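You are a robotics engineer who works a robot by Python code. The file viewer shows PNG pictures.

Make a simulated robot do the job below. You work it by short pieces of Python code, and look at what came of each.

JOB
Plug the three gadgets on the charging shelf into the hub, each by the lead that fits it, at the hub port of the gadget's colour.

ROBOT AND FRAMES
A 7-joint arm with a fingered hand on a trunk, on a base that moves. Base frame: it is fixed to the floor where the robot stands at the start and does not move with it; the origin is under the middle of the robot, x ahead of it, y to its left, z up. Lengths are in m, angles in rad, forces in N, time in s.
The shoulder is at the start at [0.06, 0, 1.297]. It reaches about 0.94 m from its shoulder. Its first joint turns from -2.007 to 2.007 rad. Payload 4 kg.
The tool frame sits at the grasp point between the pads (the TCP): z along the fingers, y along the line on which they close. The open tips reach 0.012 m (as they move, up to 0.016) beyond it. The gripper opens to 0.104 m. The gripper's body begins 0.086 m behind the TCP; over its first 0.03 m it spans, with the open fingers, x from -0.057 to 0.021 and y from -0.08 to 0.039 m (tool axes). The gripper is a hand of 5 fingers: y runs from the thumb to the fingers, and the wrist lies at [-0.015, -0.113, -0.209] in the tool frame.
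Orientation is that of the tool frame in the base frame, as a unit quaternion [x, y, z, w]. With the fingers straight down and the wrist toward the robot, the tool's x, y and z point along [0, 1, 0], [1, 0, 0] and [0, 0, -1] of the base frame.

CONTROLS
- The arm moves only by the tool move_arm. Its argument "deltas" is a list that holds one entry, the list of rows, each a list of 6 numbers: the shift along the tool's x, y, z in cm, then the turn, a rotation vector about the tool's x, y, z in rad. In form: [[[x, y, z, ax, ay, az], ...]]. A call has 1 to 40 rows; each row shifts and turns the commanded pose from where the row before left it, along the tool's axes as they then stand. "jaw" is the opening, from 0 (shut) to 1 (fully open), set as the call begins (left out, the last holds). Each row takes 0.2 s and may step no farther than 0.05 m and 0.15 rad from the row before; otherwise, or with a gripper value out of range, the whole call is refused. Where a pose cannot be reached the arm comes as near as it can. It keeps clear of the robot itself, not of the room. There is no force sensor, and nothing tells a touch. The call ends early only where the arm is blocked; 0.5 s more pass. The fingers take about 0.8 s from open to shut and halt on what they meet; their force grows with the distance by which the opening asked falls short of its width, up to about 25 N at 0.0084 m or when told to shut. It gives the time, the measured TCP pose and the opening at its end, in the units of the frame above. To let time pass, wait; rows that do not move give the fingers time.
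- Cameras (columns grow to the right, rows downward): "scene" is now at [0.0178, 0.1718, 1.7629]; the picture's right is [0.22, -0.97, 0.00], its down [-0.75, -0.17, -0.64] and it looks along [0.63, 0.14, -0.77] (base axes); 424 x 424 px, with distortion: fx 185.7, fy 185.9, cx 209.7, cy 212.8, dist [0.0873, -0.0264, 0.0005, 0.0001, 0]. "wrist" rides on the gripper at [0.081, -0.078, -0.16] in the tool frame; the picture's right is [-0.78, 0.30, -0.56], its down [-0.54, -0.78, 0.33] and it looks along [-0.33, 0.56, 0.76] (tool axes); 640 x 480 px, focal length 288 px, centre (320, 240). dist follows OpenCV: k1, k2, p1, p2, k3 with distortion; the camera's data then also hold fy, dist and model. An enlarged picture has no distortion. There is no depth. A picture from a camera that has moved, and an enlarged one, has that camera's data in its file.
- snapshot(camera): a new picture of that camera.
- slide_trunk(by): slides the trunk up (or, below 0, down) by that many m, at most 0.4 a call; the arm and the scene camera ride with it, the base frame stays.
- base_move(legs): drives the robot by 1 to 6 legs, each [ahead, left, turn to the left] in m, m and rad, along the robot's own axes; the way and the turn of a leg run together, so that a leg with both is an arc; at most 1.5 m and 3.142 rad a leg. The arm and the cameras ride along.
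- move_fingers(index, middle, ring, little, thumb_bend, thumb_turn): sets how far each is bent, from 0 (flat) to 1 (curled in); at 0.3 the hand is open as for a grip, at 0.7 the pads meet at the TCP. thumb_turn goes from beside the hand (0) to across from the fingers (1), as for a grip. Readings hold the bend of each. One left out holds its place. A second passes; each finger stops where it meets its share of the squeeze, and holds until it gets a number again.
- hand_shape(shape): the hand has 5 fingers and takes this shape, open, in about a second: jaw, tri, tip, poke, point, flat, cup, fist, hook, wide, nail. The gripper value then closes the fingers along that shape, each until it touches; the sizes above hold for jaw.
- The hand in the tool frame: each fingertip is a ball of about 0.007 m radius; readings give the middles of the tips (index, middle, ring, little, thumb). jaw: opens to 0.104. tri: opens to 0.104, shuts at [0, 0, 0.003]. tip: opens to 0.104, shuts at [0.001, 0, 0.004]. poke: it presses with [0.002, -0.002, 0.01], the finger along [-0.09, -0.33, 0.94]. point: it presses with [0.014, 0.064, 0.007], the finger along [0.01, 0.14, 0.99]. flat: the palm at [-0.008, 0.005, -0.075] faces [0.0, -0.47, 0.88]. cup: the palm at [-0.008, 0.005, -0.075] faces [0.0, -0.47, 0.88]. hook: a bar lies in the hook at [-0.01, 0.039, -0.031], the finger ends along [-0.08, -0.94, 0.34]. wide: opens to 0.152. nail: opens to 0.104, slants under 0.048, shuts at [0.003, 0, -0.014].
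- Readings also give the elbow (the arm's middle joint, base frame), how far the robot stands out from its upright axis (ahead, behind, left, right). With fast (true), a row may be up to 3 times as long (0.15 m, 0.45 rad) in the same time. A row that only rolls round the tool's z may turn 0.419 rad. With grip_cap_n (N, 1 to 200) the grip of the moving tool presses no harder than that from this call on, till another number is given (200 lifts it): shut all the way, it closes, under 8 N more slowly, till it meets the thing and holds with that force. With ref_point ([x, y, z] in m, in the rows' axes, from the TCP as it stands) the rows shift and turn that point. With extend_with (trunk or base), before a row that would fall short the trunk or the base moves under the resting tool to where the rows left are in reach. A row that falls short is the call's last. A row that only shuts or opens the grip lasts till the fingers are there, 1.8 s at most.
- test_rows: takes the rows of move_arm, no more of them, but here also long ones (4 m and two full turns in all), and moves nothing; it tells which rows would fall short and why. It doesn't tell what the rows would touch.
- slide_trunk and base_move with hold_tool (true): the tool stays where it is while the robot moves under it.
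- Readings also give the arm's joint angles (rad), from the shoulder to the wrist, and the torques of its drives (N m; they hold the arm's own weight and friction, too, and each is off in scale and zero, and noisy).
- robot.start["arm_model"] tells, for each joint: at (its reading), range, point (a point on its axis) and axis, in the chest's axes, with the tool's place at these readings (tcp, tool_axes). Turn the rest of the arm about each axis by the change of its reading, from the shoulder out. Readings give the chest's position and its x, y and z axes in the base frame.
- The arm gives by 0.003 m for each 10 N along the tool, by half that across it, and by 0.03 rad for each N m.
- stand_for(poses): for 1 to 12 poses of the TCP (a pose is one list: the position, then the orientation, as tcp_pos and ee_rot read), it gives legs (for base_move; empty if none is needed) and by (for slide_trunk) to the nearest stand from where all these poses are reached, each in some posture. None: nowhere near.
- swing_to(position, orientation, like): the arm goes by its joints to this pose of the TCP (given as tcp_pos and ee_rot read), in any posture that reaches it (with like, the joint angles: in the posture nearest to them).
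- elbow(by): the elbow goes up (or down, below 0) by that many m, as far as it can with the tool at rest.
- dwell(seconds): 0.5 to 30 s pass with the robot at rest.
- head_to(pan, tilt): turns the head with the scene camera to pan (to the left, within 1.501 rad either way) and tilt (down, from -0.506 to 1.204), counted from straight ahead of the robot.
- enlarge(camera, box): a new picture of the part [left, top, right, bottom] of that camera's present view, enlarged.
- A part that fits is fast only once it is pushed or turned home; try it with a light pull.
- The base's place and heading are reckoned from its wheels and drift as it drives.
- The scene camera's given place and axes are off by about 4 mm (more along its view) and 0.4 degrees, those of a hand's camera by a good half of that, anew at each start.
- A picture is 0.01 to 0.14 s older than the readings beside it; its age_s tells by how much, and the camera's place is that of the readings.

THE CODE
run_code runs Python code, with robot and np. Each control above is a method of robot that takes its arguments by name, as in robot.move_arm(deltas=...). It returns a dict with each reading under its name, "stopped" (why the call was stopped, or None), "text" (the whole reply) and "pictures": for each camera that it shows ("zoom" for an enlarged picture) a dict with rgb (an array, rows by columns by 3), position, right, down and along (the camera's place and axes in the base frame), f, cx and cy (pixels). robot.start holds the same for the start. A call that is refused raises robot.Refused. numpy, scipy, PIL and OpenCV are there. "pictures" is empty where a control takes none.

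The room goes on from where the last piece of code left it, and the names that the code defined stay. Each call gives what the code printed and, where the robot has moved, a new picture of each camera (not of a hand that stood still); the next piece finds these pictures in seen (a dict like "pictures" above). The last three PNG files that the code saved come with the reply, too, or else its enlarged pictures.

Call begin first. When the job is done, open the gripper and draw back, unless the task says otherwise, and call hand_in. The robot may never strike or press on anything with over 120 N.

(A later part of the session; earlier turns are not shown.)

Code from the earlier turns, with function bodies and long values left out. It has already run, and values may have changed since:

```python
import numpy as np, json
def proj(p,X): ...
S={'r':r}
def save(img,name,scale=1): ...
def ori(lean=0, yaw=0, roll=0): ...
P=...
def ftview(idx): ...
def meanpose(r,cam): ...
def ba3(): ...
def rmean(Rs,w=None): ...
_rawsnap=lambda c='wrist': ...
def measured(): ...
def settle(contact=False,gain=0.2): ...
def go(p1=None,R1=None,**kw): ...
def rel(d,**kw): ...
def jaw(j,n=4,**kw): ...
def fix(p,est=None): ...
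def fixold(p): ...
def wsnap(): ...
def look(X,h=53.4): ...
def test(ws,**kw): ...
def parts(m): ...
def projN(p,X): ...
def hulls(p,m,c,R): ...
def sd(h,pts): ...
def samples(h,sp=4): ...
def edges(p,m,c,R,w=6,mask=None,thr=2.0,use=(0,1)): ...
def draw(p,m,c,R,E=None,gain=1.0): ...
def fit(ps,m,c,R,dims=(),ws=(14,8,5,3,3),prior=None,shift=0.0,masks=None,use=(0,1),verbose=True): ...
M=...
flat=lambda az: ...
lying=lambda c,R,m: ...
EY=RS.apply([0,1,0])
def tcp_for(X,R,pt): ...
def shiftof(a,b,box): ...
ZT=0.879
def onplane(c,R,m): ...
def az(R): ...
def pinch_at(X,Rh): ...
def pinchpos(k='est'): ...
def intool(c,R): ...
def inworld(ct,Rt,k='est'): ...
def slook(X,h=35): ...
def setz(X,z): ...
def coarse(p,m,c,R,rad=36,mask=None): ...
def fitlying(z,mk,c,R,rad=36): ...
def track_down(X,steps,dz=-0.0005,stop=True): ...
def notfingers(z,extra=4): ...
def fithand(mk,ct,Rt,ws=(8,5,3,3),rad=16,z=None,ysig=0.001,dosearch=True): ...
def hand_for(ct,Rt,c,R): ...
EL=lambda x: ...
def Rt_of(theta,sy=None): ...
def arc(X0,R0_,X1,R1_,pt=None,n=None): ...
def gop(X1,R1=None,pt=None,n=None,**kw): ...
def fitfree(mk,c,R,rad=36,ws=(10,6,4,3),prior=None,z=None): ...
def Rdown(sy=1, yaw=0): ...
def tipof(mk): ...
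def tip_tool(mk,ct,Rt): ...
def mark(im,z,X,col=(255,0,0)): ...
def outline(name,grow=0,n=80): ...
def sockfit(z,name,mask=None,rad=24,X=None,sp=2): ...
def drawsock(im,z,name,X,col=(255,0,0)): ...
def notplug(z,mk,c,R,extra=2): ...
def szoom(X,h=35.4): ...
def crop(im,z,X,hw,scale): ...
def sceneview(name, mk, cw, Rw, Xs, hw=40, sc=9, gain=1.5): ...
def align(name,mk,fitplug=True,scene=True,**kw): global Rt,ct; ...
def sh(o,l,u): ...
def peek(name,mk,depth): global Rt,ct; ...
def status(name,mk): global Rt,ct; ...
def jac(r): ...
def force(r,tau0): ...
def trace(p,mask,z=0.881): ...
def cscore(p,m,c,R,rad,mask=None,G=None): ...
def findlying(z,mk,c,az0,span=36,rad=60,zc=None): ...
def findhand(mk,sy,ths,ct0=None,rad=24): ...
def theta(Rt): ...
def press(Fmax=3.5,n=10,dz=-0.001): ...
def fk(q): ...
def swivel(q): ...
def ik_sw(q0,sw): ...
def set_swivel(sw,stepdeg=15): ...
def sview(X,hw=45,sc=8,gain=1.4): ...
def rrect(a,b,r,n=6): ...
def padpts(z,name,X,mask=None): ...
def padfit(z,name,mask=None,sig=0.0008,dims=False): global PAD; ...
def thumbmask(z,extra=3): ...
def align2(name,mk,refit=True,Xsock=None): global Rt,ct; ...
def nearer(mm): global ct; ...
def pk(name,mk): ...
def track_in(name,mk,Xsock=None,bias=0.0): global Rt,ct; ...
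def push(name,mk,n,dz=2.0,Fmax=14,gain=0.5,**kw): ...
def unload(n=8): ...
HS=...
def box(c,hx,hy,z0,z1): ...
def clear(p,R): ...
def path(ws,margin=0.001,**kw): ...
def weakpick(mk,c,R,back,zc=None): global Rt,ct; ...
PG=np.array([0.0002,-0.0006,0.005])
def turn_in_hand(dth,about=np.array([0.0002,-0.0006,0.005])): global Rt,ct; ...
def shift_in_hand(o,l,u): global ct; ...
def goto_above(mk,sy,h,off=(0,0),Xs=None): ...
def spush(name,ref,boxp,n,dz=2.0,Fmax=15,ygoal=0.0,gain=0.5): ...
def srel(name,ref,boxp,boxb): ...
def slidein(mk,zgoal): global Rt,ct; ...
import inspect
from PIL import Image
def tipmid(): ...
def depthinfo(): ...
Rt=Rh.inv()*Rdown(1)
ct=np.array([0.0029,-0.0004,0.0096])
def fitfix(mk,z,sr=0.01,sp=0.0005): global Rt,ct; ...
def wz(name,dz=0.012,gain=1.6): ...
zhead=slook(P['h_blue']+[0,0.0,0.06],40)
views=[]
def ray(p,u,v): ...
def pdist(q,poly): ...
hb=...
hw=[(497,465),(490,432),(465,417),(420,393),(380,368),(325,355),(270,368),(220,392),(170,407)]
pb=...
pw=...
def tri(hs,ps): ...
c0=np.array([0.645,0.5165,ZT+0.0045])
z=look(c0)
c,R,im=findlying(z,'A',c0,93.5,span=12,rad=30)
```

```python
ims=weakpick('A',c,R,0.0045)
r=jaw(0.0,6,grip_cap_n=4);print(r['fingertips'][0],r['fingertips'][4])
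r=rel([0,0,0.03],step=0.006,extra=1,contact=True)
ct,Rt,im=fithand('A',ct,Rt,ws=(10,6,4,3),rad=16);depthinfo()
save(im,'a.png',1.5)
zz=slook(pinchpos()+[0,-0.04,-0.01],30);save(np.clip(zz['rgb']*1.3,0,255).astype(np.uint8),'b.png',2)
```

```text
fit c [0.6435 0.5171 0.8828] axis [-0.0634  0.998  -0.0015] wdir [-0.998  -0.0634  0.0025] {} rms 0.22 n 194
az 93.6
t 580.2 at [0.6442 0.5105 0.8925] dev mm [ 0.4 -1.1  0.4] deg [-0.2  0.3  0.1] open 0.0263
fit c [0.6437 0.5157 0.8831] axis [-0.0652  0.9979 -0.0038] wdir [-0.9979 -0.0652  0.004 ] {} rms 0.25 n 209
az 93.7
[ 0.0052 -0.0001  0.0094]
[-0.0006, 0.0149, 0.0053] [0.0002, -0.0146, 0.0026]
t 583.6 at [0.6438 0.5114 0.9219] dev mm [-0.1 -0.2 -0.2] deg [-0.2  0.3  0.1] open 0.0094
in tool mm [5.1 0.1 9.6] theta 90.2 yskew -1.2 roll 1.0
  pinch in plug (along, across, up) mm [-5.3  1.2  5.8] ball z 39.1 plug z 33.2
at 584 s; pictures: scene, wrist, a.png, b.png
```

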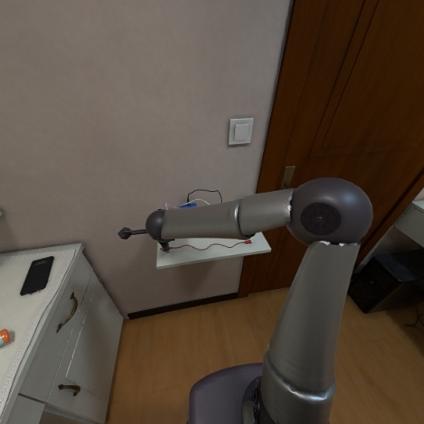

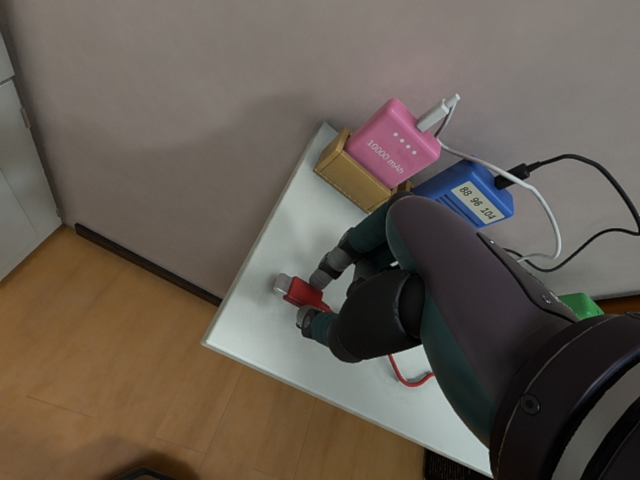

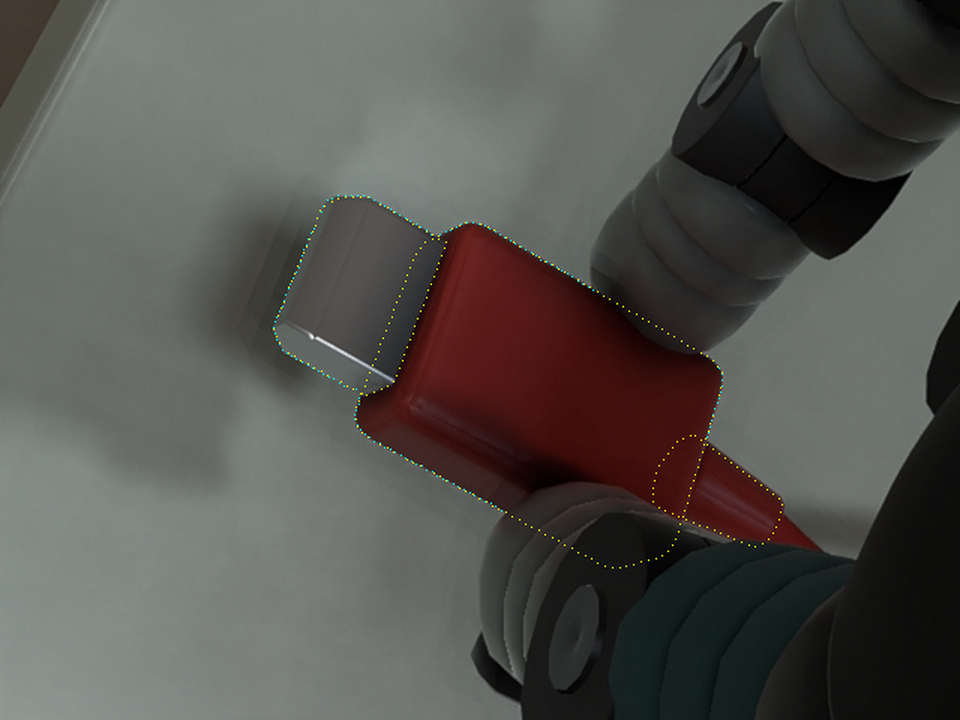

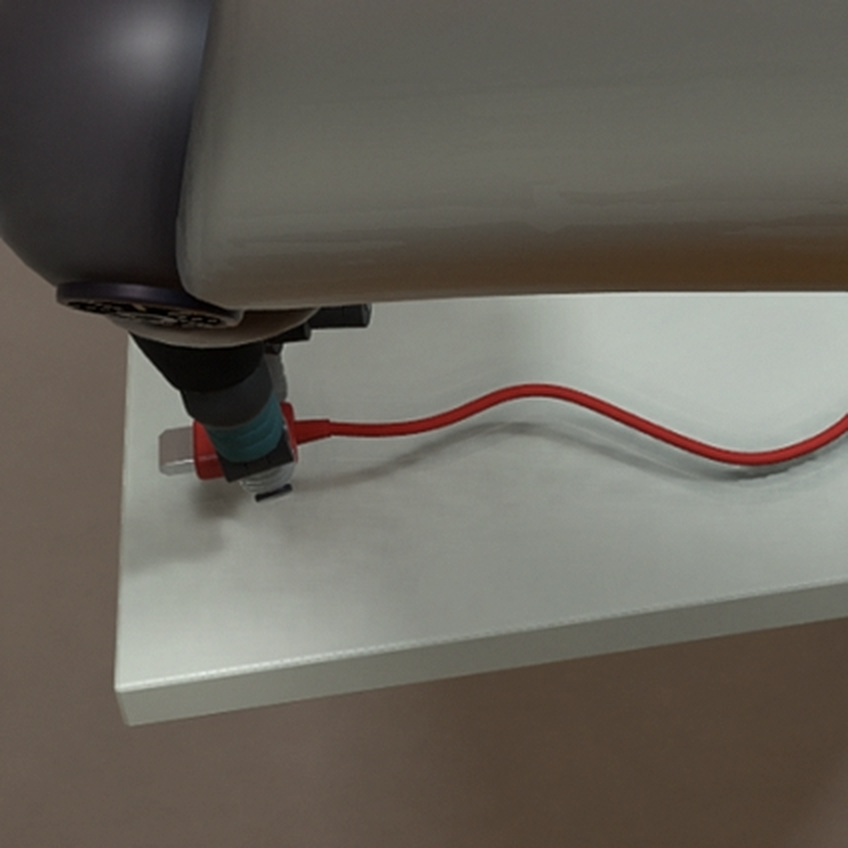

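```python
cw,Rw=inworld(ct,Rt)
goal=EL(0.644)+EY*0.012
r=rel([goal[0]-cw[0],goal[1]-cw[1],-0.015],step=0.008,extra=1,contact=True)
ct,Rt,im=fithand('A',ct,Rt,ws=(10,6,4,3),rad=16);cw,Rw=inworld(ct,Rt)
r=rel([goal[0]-cw[0],goal[1]-cw[1],ZT+0.0048-cw[2]],step=0.004,extra=1,contact=True)
ct,Rt,im=fithand('A',ct,Rt,ws=(10,6,4,3),rad=16);cw,Rw=inworld(ct,Rt);print(cw,(cw-EL(cw[0]))@EY)
r=jaw(0.24,6)
c,R,im2=fitfree('A',cw,Rw,rad=20)[:3]
print(c-[0,0,ZT],R.as_matrix().round(2))
save(np.hstack([im,im2]),'a.png',1.2)
zz=slook(pinchpos()+[0,-0.04,-0.01],30);save(np.clip(zz['rgb']*1.3,0,255).astype(np.uint8),'b.png',2)
```

```text
t 585.5 at [0.6431 0.5596 0.9073] dev mm [-0.6 -1.4  0.2] deg [-0.  -0.   0.1] open 0.0096
in tool mm [ 5.3  0.4 10.3] theta 94.0 yskew -0.3 roll -6.7
t 586.8 at [0.6441 0.5611 0.894 ] dev mm [ 0.3 -0.9  0.1] deg [-0.  0.  0.] open 0.0071
in tool mm [ 4.8 -0.5 10.2] theta 93.6 yskew -3.8 roll -7.8
[0.6432 0.5659 0.8838] 0.011987759530595369
fit c [0.6433 0.5654 0.881 ] axis [-0.0989  0.9922 -0.0761] wdir [-0.9925 -0.1038 -0.064 ] {} rms 0.27 n 196
[0.6433 0.5654 0.002 ] [[-0.1  -0.99 -0.07]
 [ 0.99 -0.1   0.07]
 [-0.08 -0.06  1.  ]]
at 589 s; pictures: scene, wrist, a.png, b.png
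```

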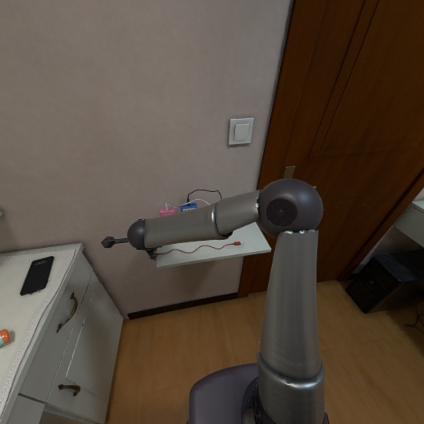

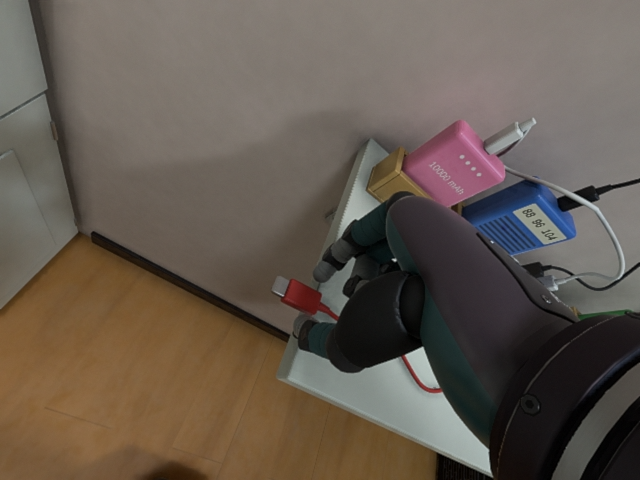

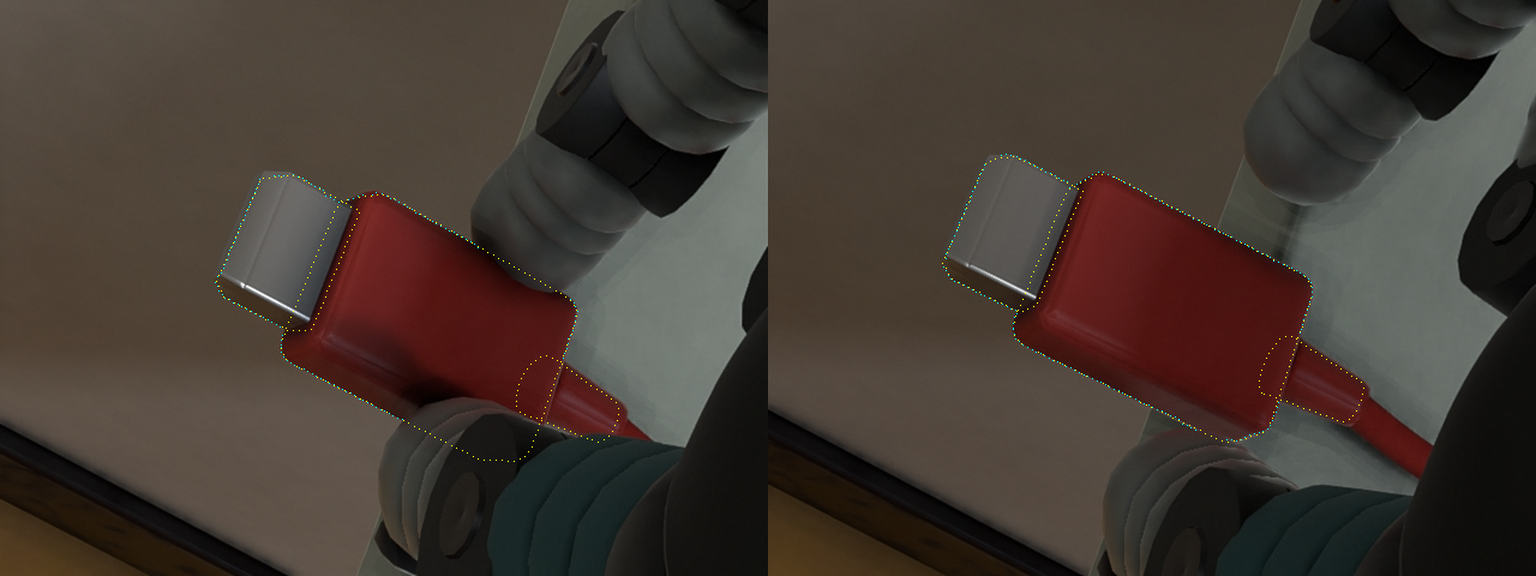

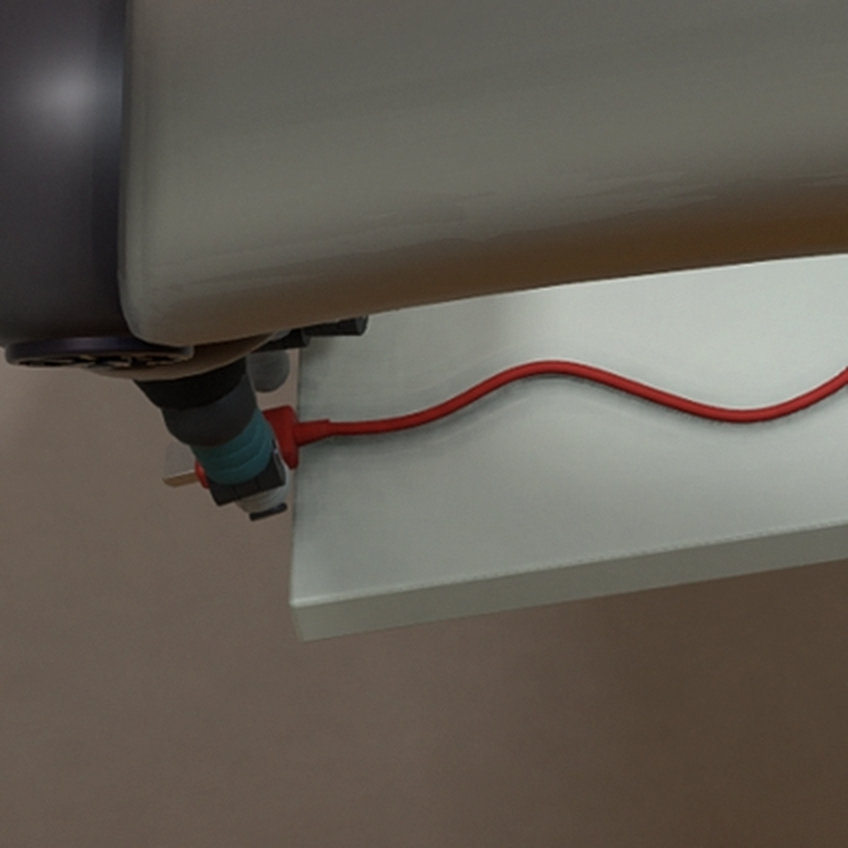

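```python
z1=look(c)
Rh=R*Rt_of(42).inv();print(Rh.as_matrix().round(2))
pm=np.array([0.0002,-0.0003,0.004])
Xp=c+R.apply([-0.0035,0,0])
r=rel([0,0,0.008],step=0.004)
print(clear(Xp-Rh.apply(pm),Rh))
r=gop(Xp+[0,0.003,0.016],Rh,pt=pm,n=9,extra=2)
z2=look(c)
m,c2,R2,ims=fit([z1,z2],M['A'],c,R,ws=(14,8,5,3),masks=[notfingers(z1),notfingers(z2)])
print(c2-[0,0,ZT],R2.as_matrix().round(2),(c2-EL(c2[0]))@EY)
save(np.hstack(ims),'a.png',1.2)
```

```text
[[-0.12  0.99 -0.03]
 [ 0.72  0.1   0.69]
 [ 0.69  0.06 -0.72]]
t 589.8 at [0.6441 0.5616 0.9023] dev mm [ 0.3 -0.4  0.5] deg [0. 0. 0.] open 0.0269
(np.float64(-0.00039643849079417336), 'shelf', np.int64(13))
t 592.8 at [0.6433 0.562  0.9007] dev mm [-0.7 -0.1  0.7] deg [-0.1 -0.2  0. ] open 0.0269
fit c [0.6428 0.5659 0.8821] axis [-0.1091  0.9931 -0.0435] wdir [-0.9901 -0.1125 -0.0842] {} rms 0.31 n 236
[0.6428 0.5659 0.0031] [[-0.11 -0.99 -0.09]
 [ 0.99 -0.11  0.03]
 [-0.04 -0.08  1.  ]] 0.01205790878887727
at 593 s; pictures: scene, wrist, a.png
```

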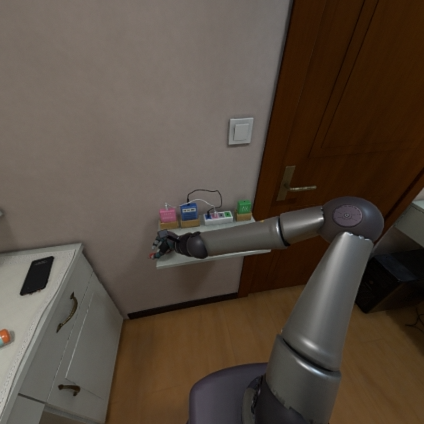

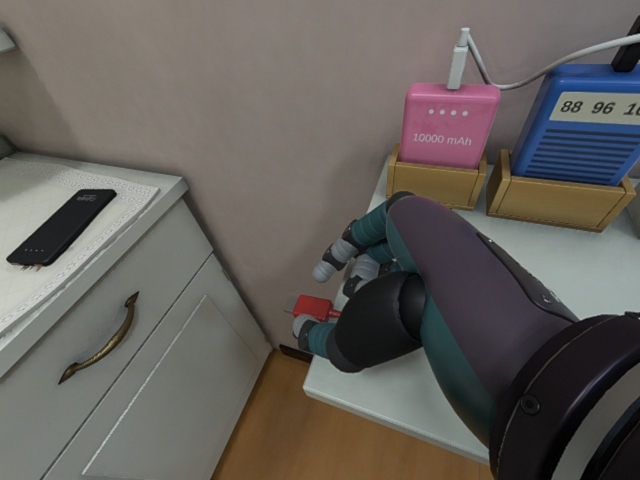

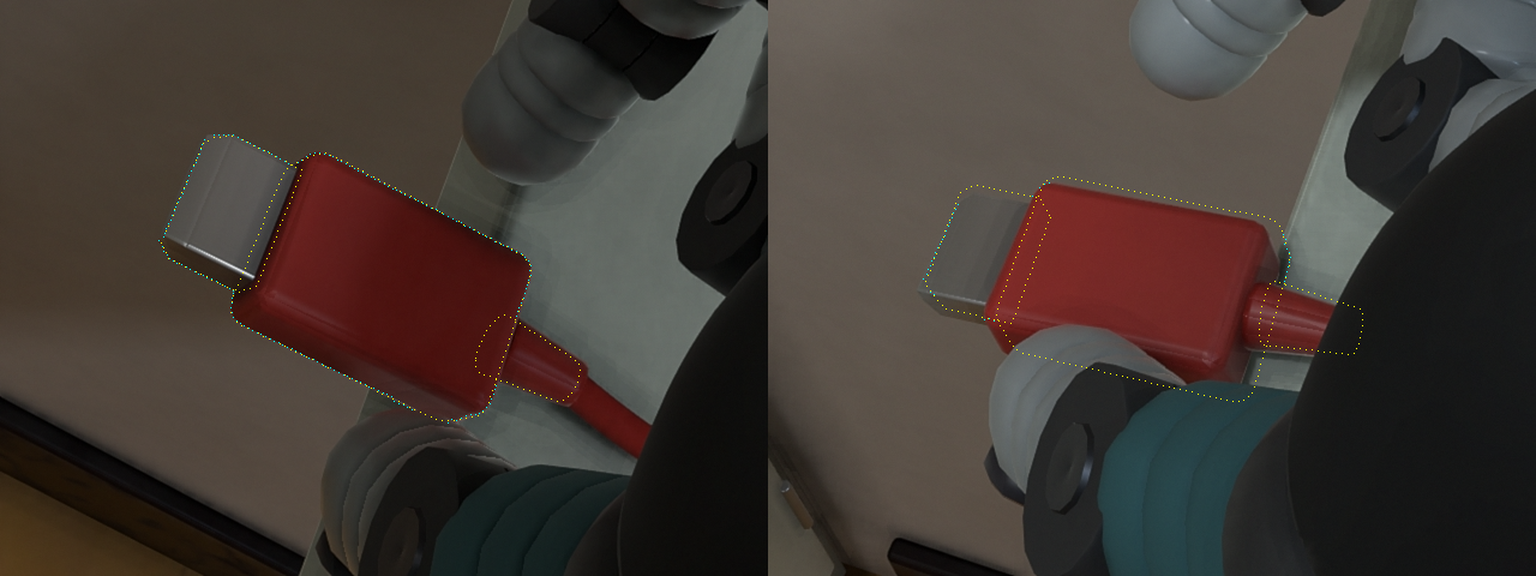

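```python
cc=coarse(z2,M['A'],c2,R2,20,notfingers(z2))
m,c3,R3,ims=fit([z2],M['A'],cc,R2,ws=(8,5,3,3),masks=[notfingers(z2)],prior=lambda c,R,m:np.r_[(c[2]-ZT-0.0035)/0.0005,(R*R2.inv()).as_rotvec()/0.02])
print(c3-[0,0,ZT],R3.as_matrix().round(2),(c3-EL(c3[0]))@EY)
m,c4,R4,ims4=fit([z1,z2],M['A'],c3,R3,ws=(14,8,5,3),masks=[notfingers(z1),notfingers(z2)])
print(c4-[0,0,ZT])
save(np.hstack([ims[0],ims4[0],ims4[1]]),'a.png',1.0)
for th in [42,44,46,48]:
    Rh=R3*Rt_of(th).inv();print(th,clear(c3+R3.apply([-0.0035,0,0])-Rh.apply(pm),Rh))
```

```text
fit c [0.6418 0.5658 0.8826] axis [-0.1139  0.9924 -0.0465] wdir [-0.9898 -0.1174 -0.0801] {} rms 0.35 n 114
[0.6418 0.5658 0.0036] [[-0.11 -0.99 -0.08]
 [ 0.99 -0.12  0.04]
 [-0.05 -0.08  1.  ]] 0.011967775279002653
fit c [0.6427 0.5659 0.8822] axis [-0.1092  0.9931 -0.0426] wdir [-0.9899 -0.1125 -0.0858] {} rms 0.32 n 235
[0.6427 0.5659 0.0032]
42 (np.float64(-0.0006560515255079526), 'shelf', np.int64(13))
44 (np.float64(0.0017337163838850953), 'shelf', np.int64(13))
46 (np.float64(0.004116923163646877), 'shelf', np.int64(13))
48 (np.float64(0.006490665243420799), 'shelf', np.int64(13))
at 593 s; pictures: a.png
```

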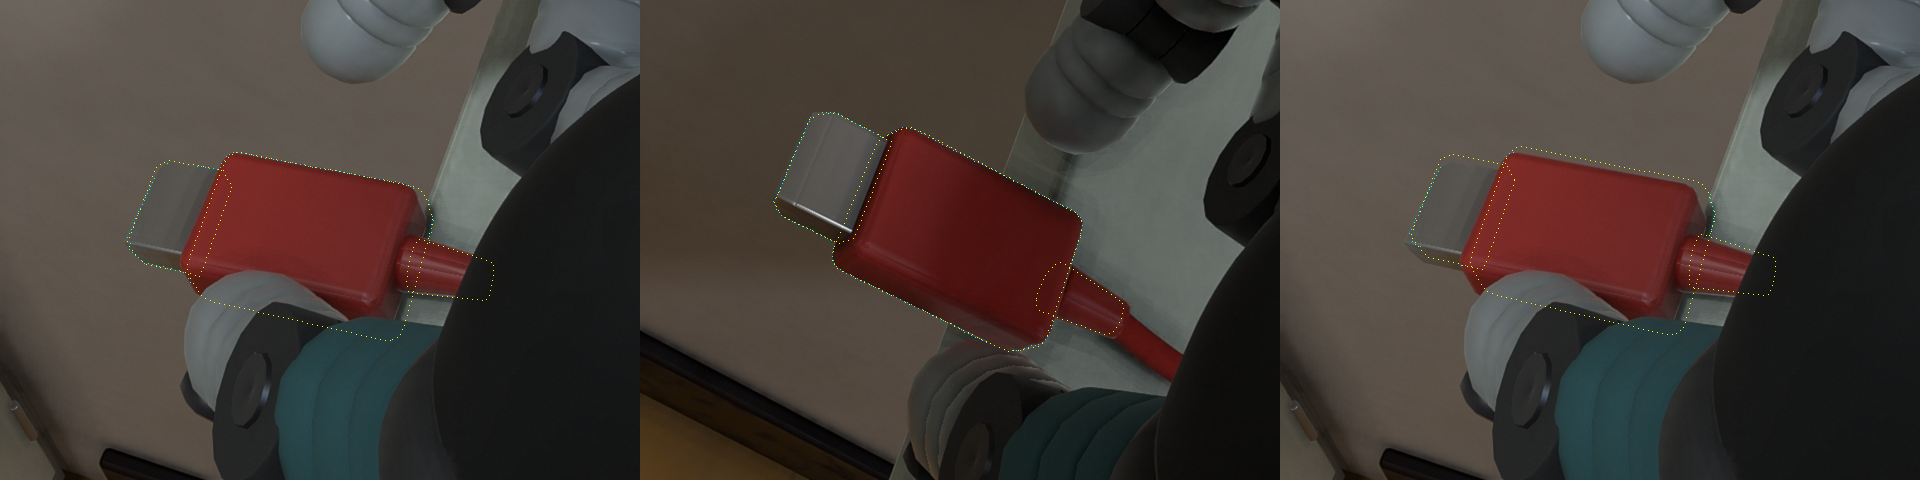

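```python
c=c3+[0.0003,0.0005,0];R=R3
Rh=R*Rt_of(45).inv();Xp=c+R.apply([-0.0035,0,-0.0003])
r=gop(Xp+[0,0.001,0.006],Rh,pt=pm,n=3,extra=1,contact=True)
r=gop(Xp,Rh,pt=pm,n=3,extra=2,contact=True)
z=look(c);cc=coarse(z,M['A'],c,R,15,notfingers(z))
m,c,R,ims=fit([z],M['A'],cc,R,ws=(6,4,3,3),masks=[notfingers(z)],prior=lambda c,R,m:np.r_[(c[2]-ZT-0.0036)/0.0005,(R*R3.inv()).as_rotvec()/0.02])
ct,Rt=intool(c,R);depthinfo();print(r['fingertips'][0],r['fingertips'][4])
save(ims[0],'a.png',1.5)
zz=slook(c,15);save(draw(zz,M['A'],c,R,gain=1.4),'b.png',2)
```

```text
t 594.0 at [0.6426 0.5616 0.8912] dev mm [-0.3  0.7 -0.1] deg [-0.1  0.  -0.2] open 0.0269
t 595.3 at [0.6425 0.5604 0.8869] dev mm [-0.4  0.4  1.7] deg [-0.1  0.2 -0.3] open 0.027
fit c [0.6432 0.5664 0.882 ] axis [-0.1119  0.9926 -0.0477] wdir [-0.9905 -0.1153 -0.0747] {} rms 0.3 n 176
  pinch in plug (along, across, up) mm [-2.8  1.8  3.2] ball z 6.2 plug z 3.0
[0.0003, 0.0193, 0.0043] [0.0021, -0.0209, 0.0025]
at 595 s; pictures: scene, wrist, a.png, b.png
```

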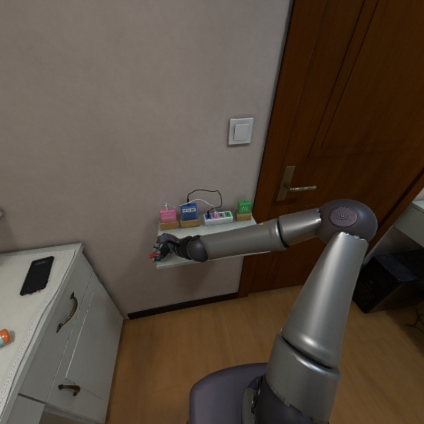

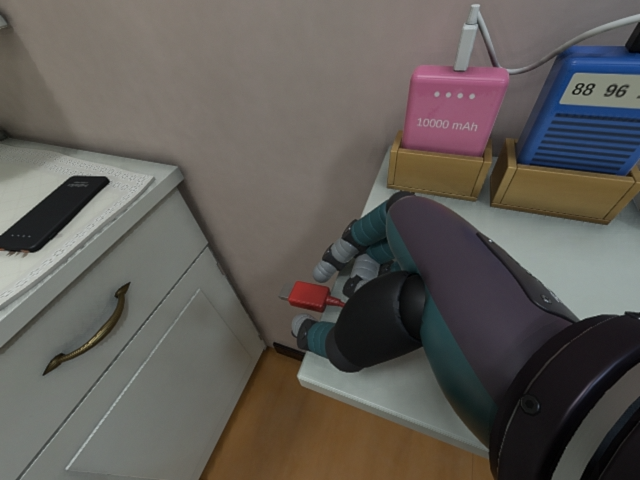

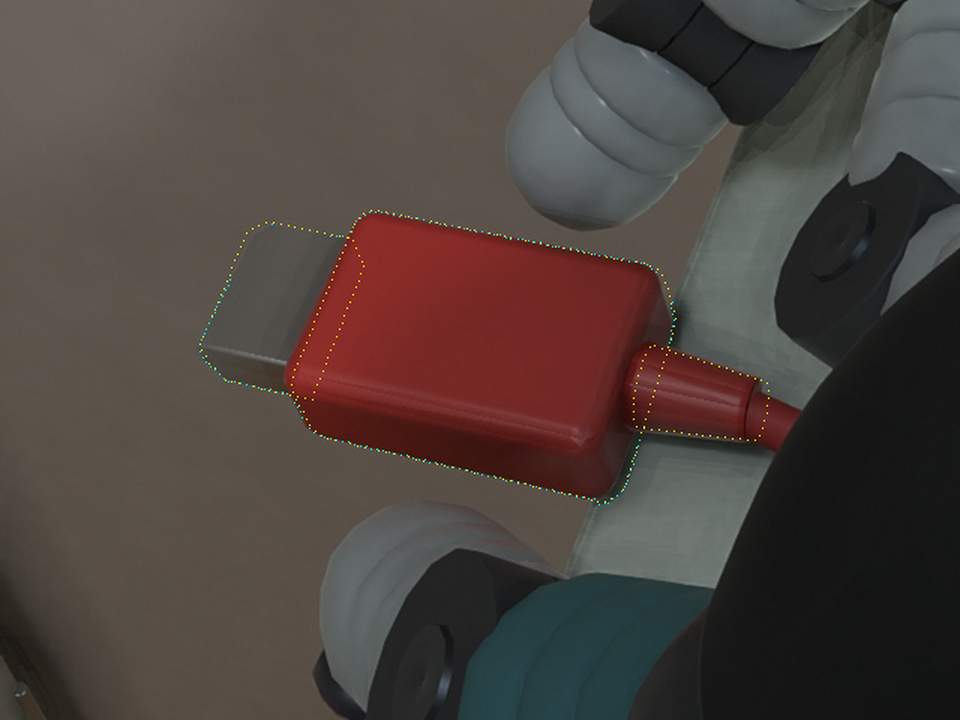

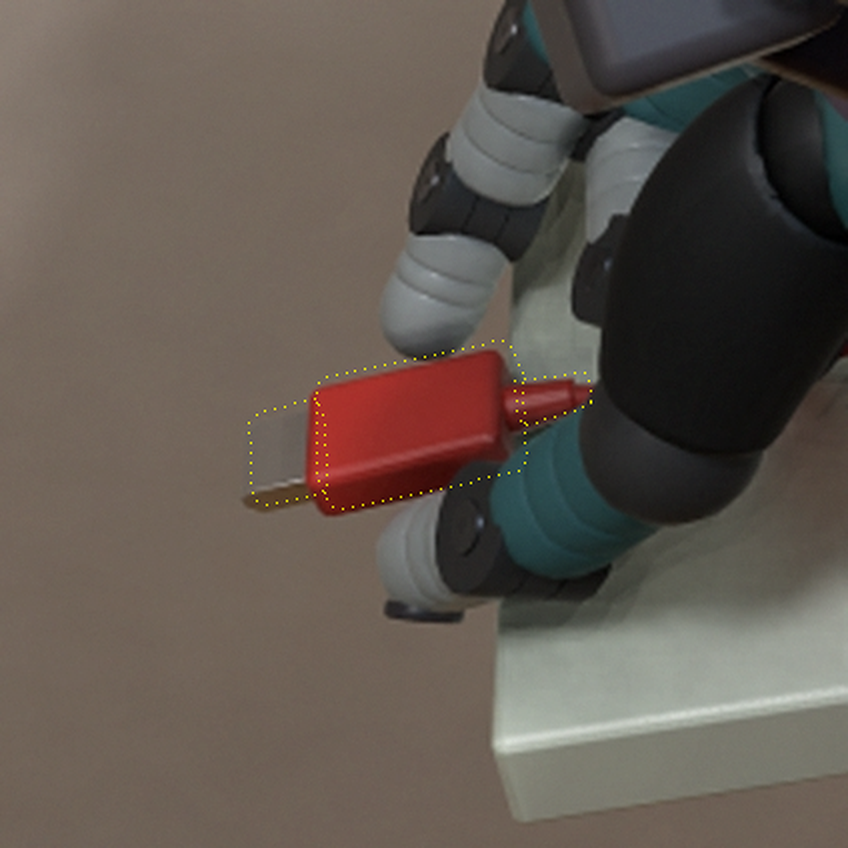

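```python
r=rel([0,0,0.004],step=0.002,extra=1,contact=True)
Rh=ori(39,az(R)-93.4)
Xp=np.array([0.6428,0.5665,ZT+0.0034])+R.apply([-0.003,0,0])
r=gop(Xp+[0,0,0.005],Rh,pt=pm,n=3,extra=1,contact=True)
r=gop(Xp+[0,0,-0.0003],Rh,pt=pm,n=3,extra=2,contact=True)
z=look(c);cc=coarse(z,M['A'],c,R,15,notfingers(z))
m,c,R,ims=fit([z],M['A'],cc,R,ws=(6,4,3,3),masks=[notfingers(z)],prior=lambda c,R,m:np.r_[(c[2]-ZT-0.0036)/0.0005,(R*R3.inv()).as_rotvec()/0.02])
ct,Rt=intool(c,R);depthinfo();print(r['fingertips'][0],r['fingertips'][4],theta(Rt))
save(ims[0],'a.png',1.5)
zz=slook(c,15);save(draw(zz,M['A'],c,R,gain=1.4),'b.png',2)
```

```text
t 596.6 at [0.6428 0.5604 0.8897] dev mm [-0.1  0.5  0.5] deg [-0.   0.1 -0.2] open 0.0262
t 598.6 at [0.6436 0.5606 0.8896] dev mm [-0.1 -0.3 -0.9] deg [-0.1 -0.1 -0.1] open 0.0263
t 599.8 at [0.6428 0.5612 0.8851] dev mm [-1.   0.3 -0.1] deg [-0.1 -0.1 -0. ] open 0.0263
fit c [0.6421 0.5666 0.8818] axis [-0.1066  0.9924 -0.0615] wdir [-0.9896 -0.1119 -0.0905] {} rms 0.3 n 179
  pinch in plug (along, across, up) mm [-2.3  0.1  0.9] ball z 3.8 plug z 2.8
[0.0003, 0.0193, 0.0043] [0.0016, -0.0198, 0.0032] 47.56966398508645
at 600 s; pictures: scene, wrist, a.png, b.png
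```

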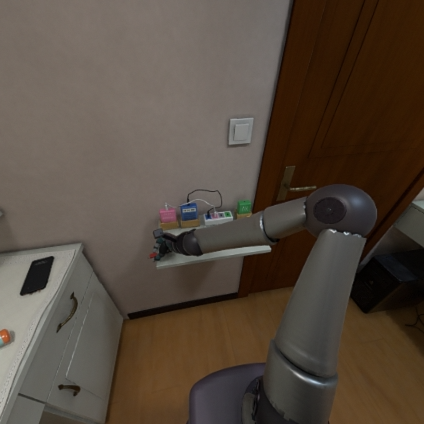

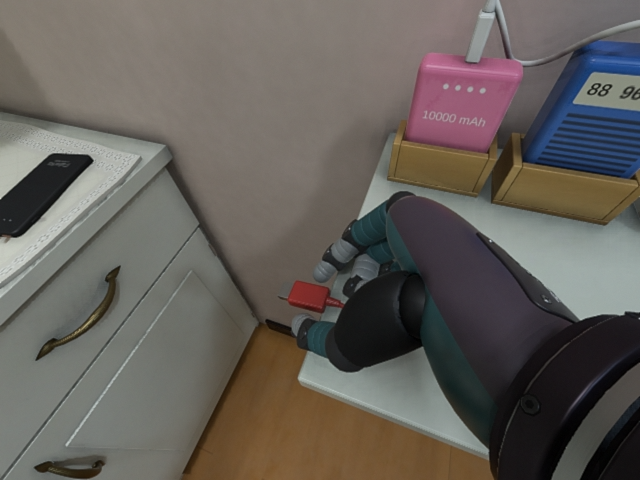

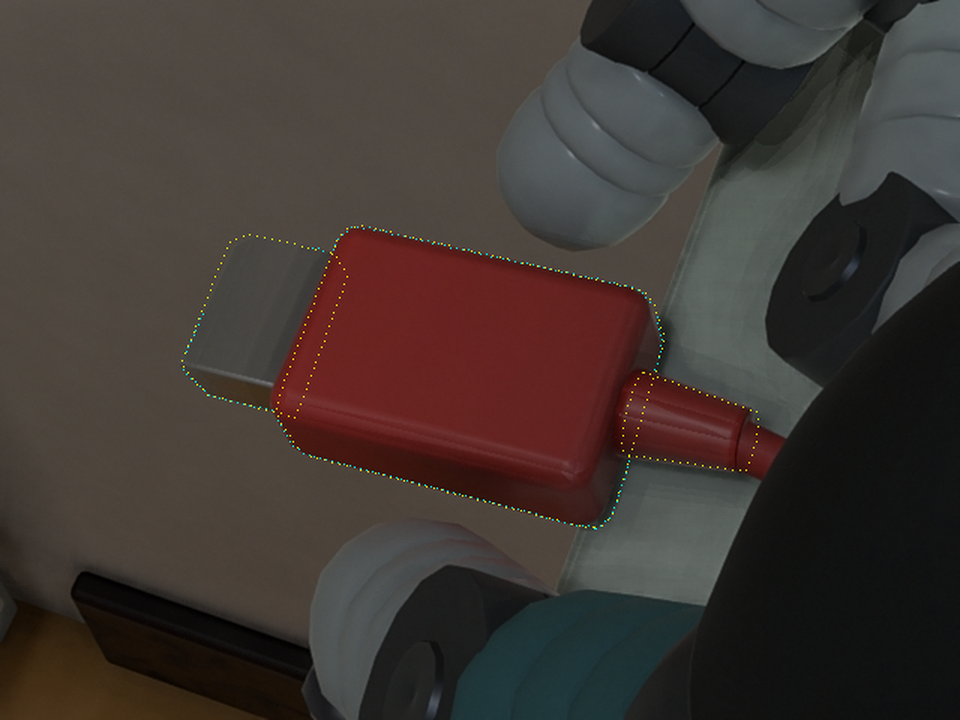

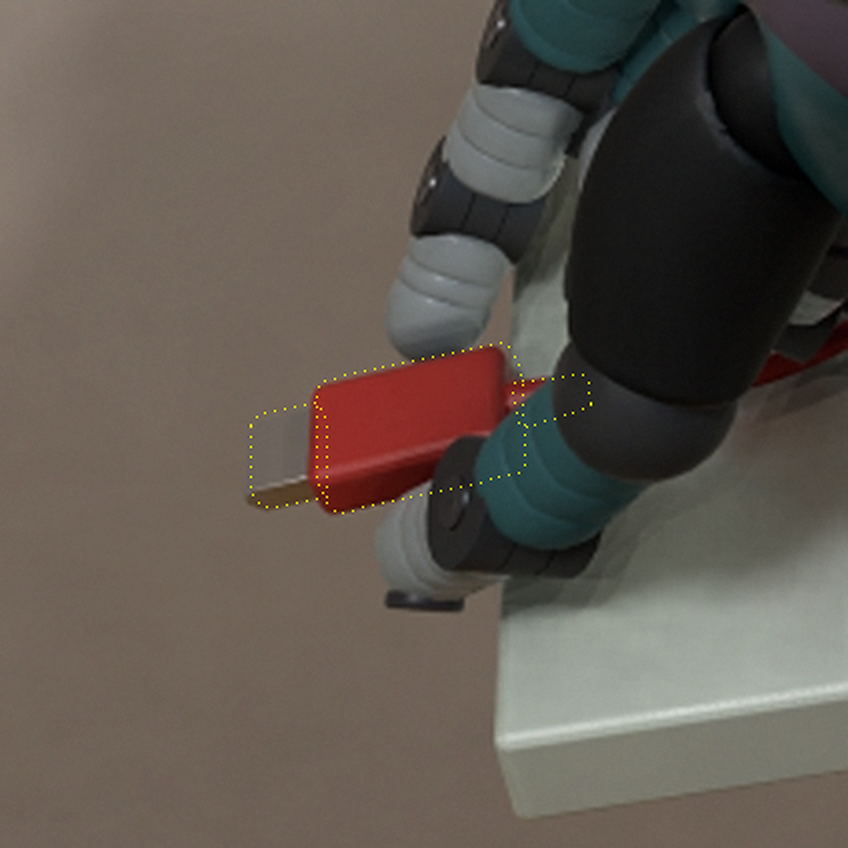

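```python
r=jaw(0.0,6,grip_cap_n=4);print(r['fingertips'][0],r['fingertips'][4])
r=rel([0,0,0.006],step=0.002,extra=1,contact=True)
r=jaw(0.0,5,grip_cap_n=22);print(r['fingertips'][0],r['fingertips'][4])
r=rel([0,-0.02,0.02],step=0.006,extra=1,contact=True)
ct,Rt,im=fithand('A',ct,Rt,ws=(10,6,4,3),rad=16);depthinfo()
c,R=inworld(ct,Rt)
save(im,'a.png',1.5)
zz=slook(c,15);save(draw(zz,M['A'],c,R,gain=1.4),'b.png',2)
```

```text
[0.0005, 0.0139, 0.0039] [0.0005, -0.0144, 0.0027]
t 602.8 at [0.6428 0.5596 0.8909] dev mm [-0.9 -1.3 -0.4] deg [-0.1 -0.1  0. ] open 0.0106
[0.0008, 0.013, 0.0054] [0.0005, -0.0144, 0.0027]
t 605.3 at [0.6427 0.5406 0.9108] dev mm [-1.  -0.3 -0.4] deg [-0.1 -0.   0. ] open 0.0094
in tool mm [2.5 0.3 6.9] theta 41.6 yskew -2.5 roll -1.4
  pinch in plug (along, across, up) mm [-3.3  1.1  0.6] ball z 29.1 plug z 28.0
at 605 s; pictures: scene, wrist, a.png, b.png
```

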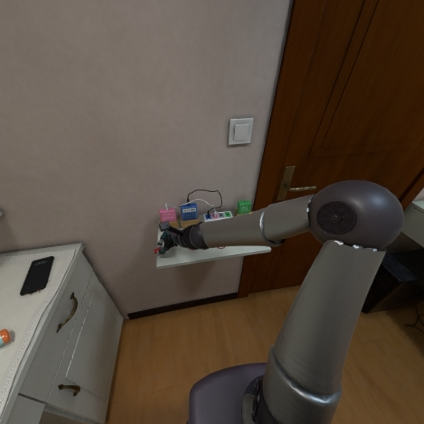

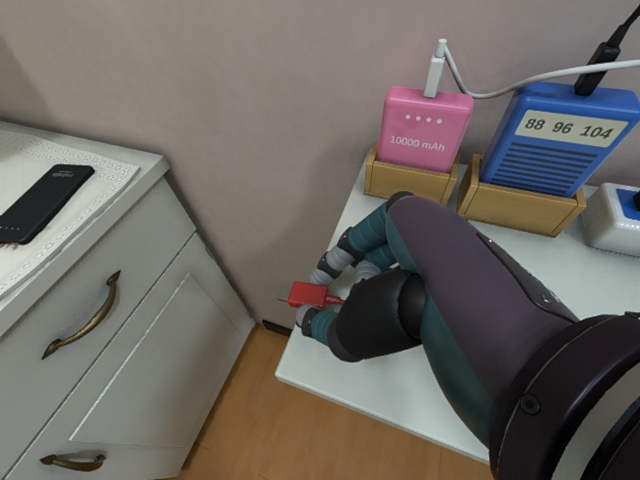

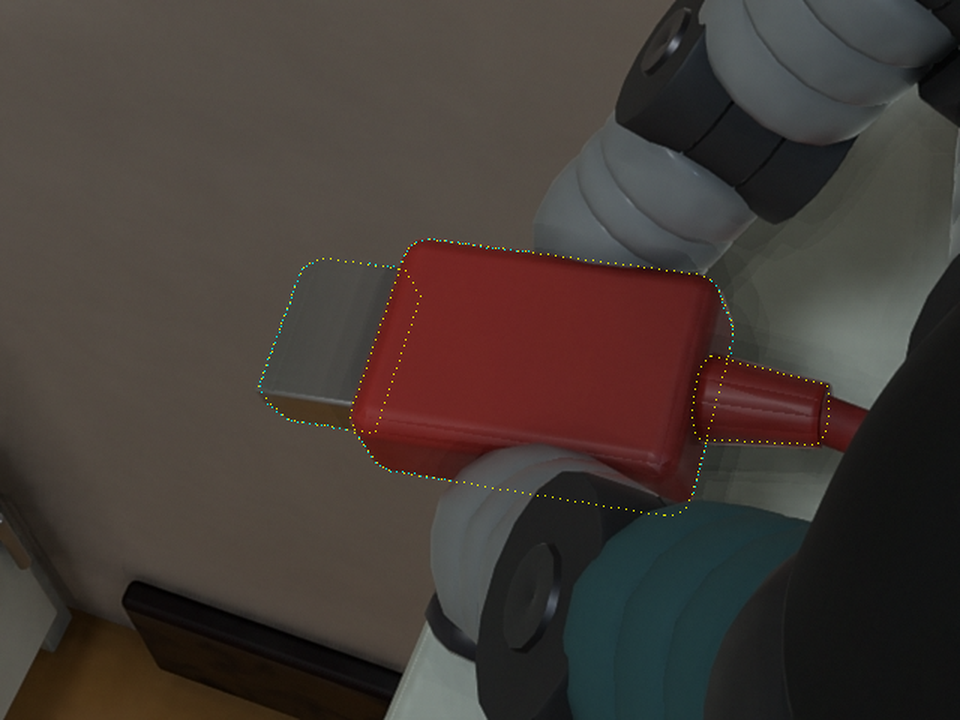

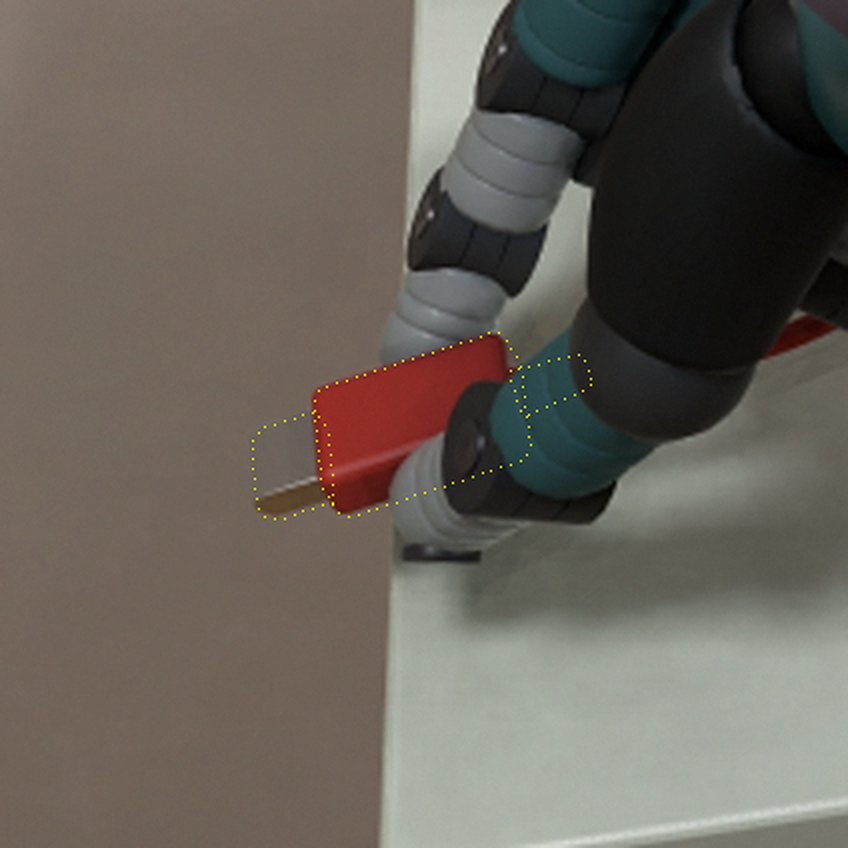

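```python
tt=tip_tool('A',ct,Rt);Rh=Rdown(1)*Rt.inv()
r=gop(np.array([0.68,0.52,0.96]),ori(10,0),pt=pm,n=8)
r=gop(np.array([0.715,0.47,0.975]),Rh,pt=tt,n=12,extra=1)
set_swivel(30,12)
zz=slook(np.array([0.72,0.33,0.93]),55);save(np.clip(zz['rgb']*1.3,0,255).astype(np.uint8),'b.png',2)
```

```text
t 607.6 at [0.6792 0.518  0.9639] dev mm [-1.1 -1.1 -0. ] deg [ 0.4  0.3 -0.1] open 0.0089
t 610.4 at [0.7139 0.4728 1.004 ] dev mm [-0.5  0.1  0.2] deg [ 0.2 -0.  -0.4] open 0.0088
swivel 96 -> 88 [-1.426, 1.271, -1.787, 1.374, -2.435, -1.07, 2.939] None
swivel 88 -> 91 [-1.419, 1.302, -1.822, 1.375, -2.384, -1.087, 2.913] None
swivel 91 -> 94 [-1.408, 1.326, -1.857, 1.372, -2.34, -1.112, 2.89] None
swivel 94 -> 96 [-1.405, 1.351, -1.88, 1.377, -2.306, -1.122, 2.875] None
[-0.0004  0.0006 -0.0002]
at 614 s; pictures: scene, wrist, b.png
```

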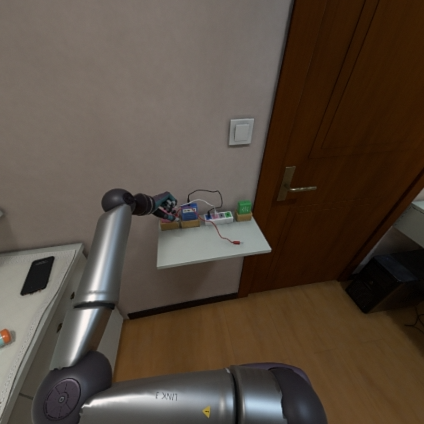

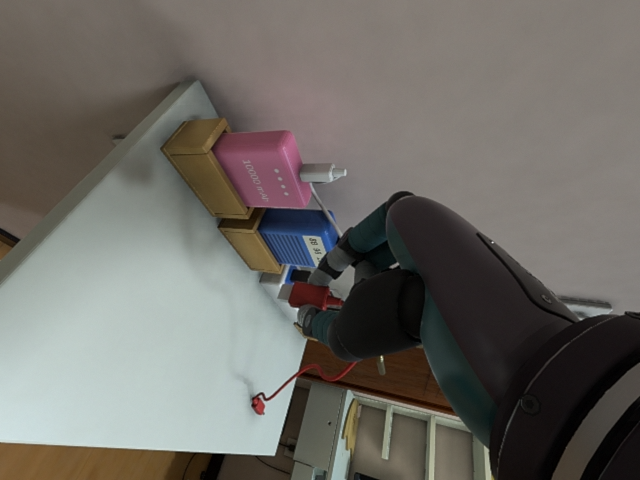

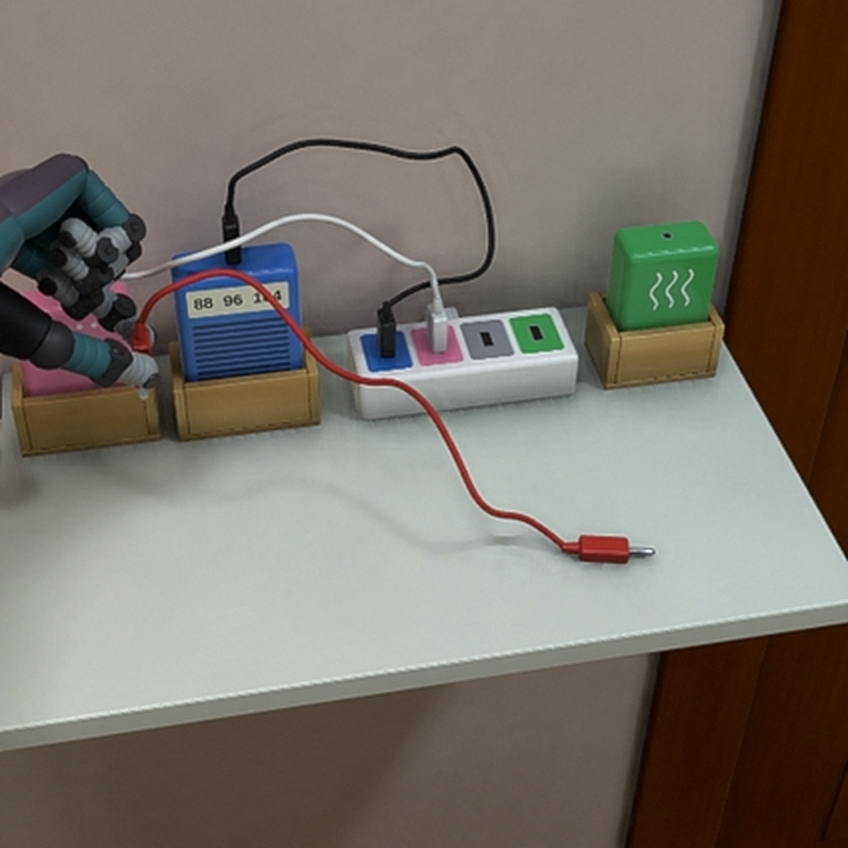

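```python
print(S['r']['text'])
print([(j['range']) for j in robot.start['arm_model']['joints']] if 'joints' in robot.start['arm_model'] else robot.start['arm_model'])
Xg=P['h_green']
test([(np.array([0.715,0.25,0.96])-Rh.apply(tt),Rh),(Xg+[0,0,0.04]-Rh.apply(tt),Rh),(Xg+[0,0,-0.018]-Rh.apply(tt),Rh)])
print(clear(Xg+[0,0,-0.009]-Rh.apply(tt),Rh))
```

```text
clock: 613.8
tcp_pos: [0.7137, 0.4731, 1.0046]
ee_rot: [0.657, 0.665, -0.232, 0.269]
opening: 0.0087
shape: tip
bend: [0.64, 1.0, 1.0, 1.0, 0.67, 1.0]
fingertips: [[0.0012, 0.0134, 0.0046], [-0.0086, -0.0025, -0.0579], [-0.0254, -0.0036, -0.0653], [-0.0372, -0.0045, -0.0698], [-0.001, -0.0129, 0.0033]]
joint angles: [-1.405, 1.351, -1.88, 1.377, -2.306, -1.122, 2.875]
joint torques: [0.33, -19.06, -9.23, -1.01, -0.59, 0.82, -0.02]
elbow: [0.2608, 0.6084, 1.0495]
trunk travel left (down, up): [-0.552, 0.438]
robot x, y, heading: [0.1436, 0.2715, 0.001]
stands out: [0.611, 0.276, 0.402, 0.276]
chest position: [0.1433, 0.2714, 0.9742]
chest axes: [[1.0, -0.0018, -0.0011], [0.0018, 1.0, -0.0023], [0.0011, 0.0023, 1.0]]
head pan, tilt: [-0.122, 0.681]
{'at': [-0.28187, 0.33091, -0.07645, 2.22826, 1.12399, -0.11711, -0.93811], 'range': [[-1.95477, 1.95477], [-0.31416, 2.70526], [-2.56563, 2.56563], [0.03491, 2.6529], [-2.86234, 2.86234], [-2.00713, 2.00713], [-3.00197, 3.00197]], 'point': [[0.0587, -0.0011, -0.0998], [0.0586, -0.0012, 0.0002], [0.0913, 0.0083, 0.0995], [0.1675, 0.0302, 0.3313], [0.2284, 0.0408, 0.2379], [0.3579, 0.0635, 0.0395], [0.4001, 0.0635, -0.0163]], 'axis': [[0.0011, 0.0009, -1.0], [-0.2782, 0.9605, 0.0006], [0.3111, 0.0896, 0.9461], [-0.208, 0.9778, -0.0242], [0.5438, 0.0951, -0.8338], [0.6433, 0.5909, 0.4869], [0.603, 0.0009, -0.7977]], 'slides': [False, False, False, False, False, False, False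], 'tcp': [0.4716, 0.0787, -0.1695], 'tool_axes': [[-0.0001, 1.0, 0.0011], [1.0, 0.0001, 0.0015], [0.0015, 0.0011, -1.0]]}
every row is in reach
fingertips at the last pose, as now bent (base frame): [[0.826, 0.251, 0.919], [0.806, 0.285, 0.972], [0.805, 0.278, 0.988], [0.803, 0.272, 0.999], [0.799, 0.25, 0.921]]
(np.float64(0.01982819235878306), 'wall', np.int64(11))
at 614 s; pictures: scene, wrist
```

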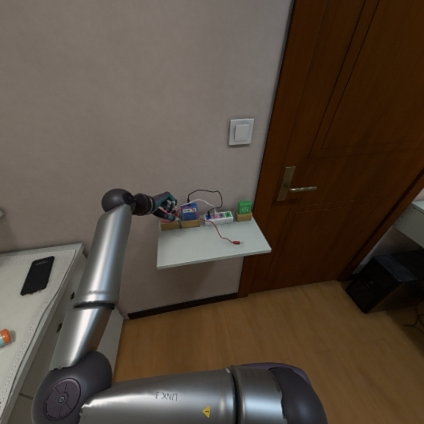

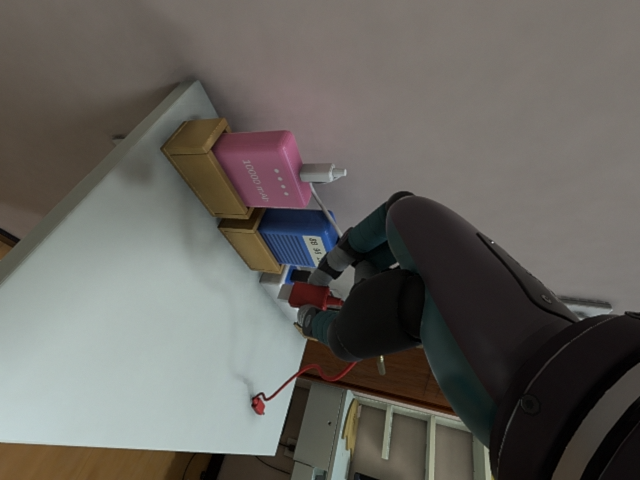

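```python
r=gop(np.array([0.72,0.36,0.965]),Rh,pt=tt,n=10,extra=1)
a1=slook(np.array([0.72,0.26,0.93]),45)['rgb']
r=gop(np.array([0.725,0.29,0.955]),Rh,pt=tt,n=7,extra=1)
a2=slook(np.array([0.72,0.26,0.93]),45)['rgb']
save(np.clip(np.hstack([a1,a2])*1.3,0,255).astype(np.uint8),'b.png',2);print(r['joint angles'],r['elbow'])
```

```text
t 616.2 at [0.7198 0.3623 0.9932] dev mm [ 0.5 -0.4 -0.6] deg [-0.3  0.2  0.2] open 0.0087
t 618.1 at [0.724  0.2937 0.9841] dev mm [-0.3  1.   0.2] deg [-0.4  0.2  0.3] open 0.0087
[-1.288, 1.196, -1.773, 1.723, -2.175, -0.752, 2.438] [0.293, 0.5807, 1.1006]
at 618 s; pictures: scene, wrist, b.png
```

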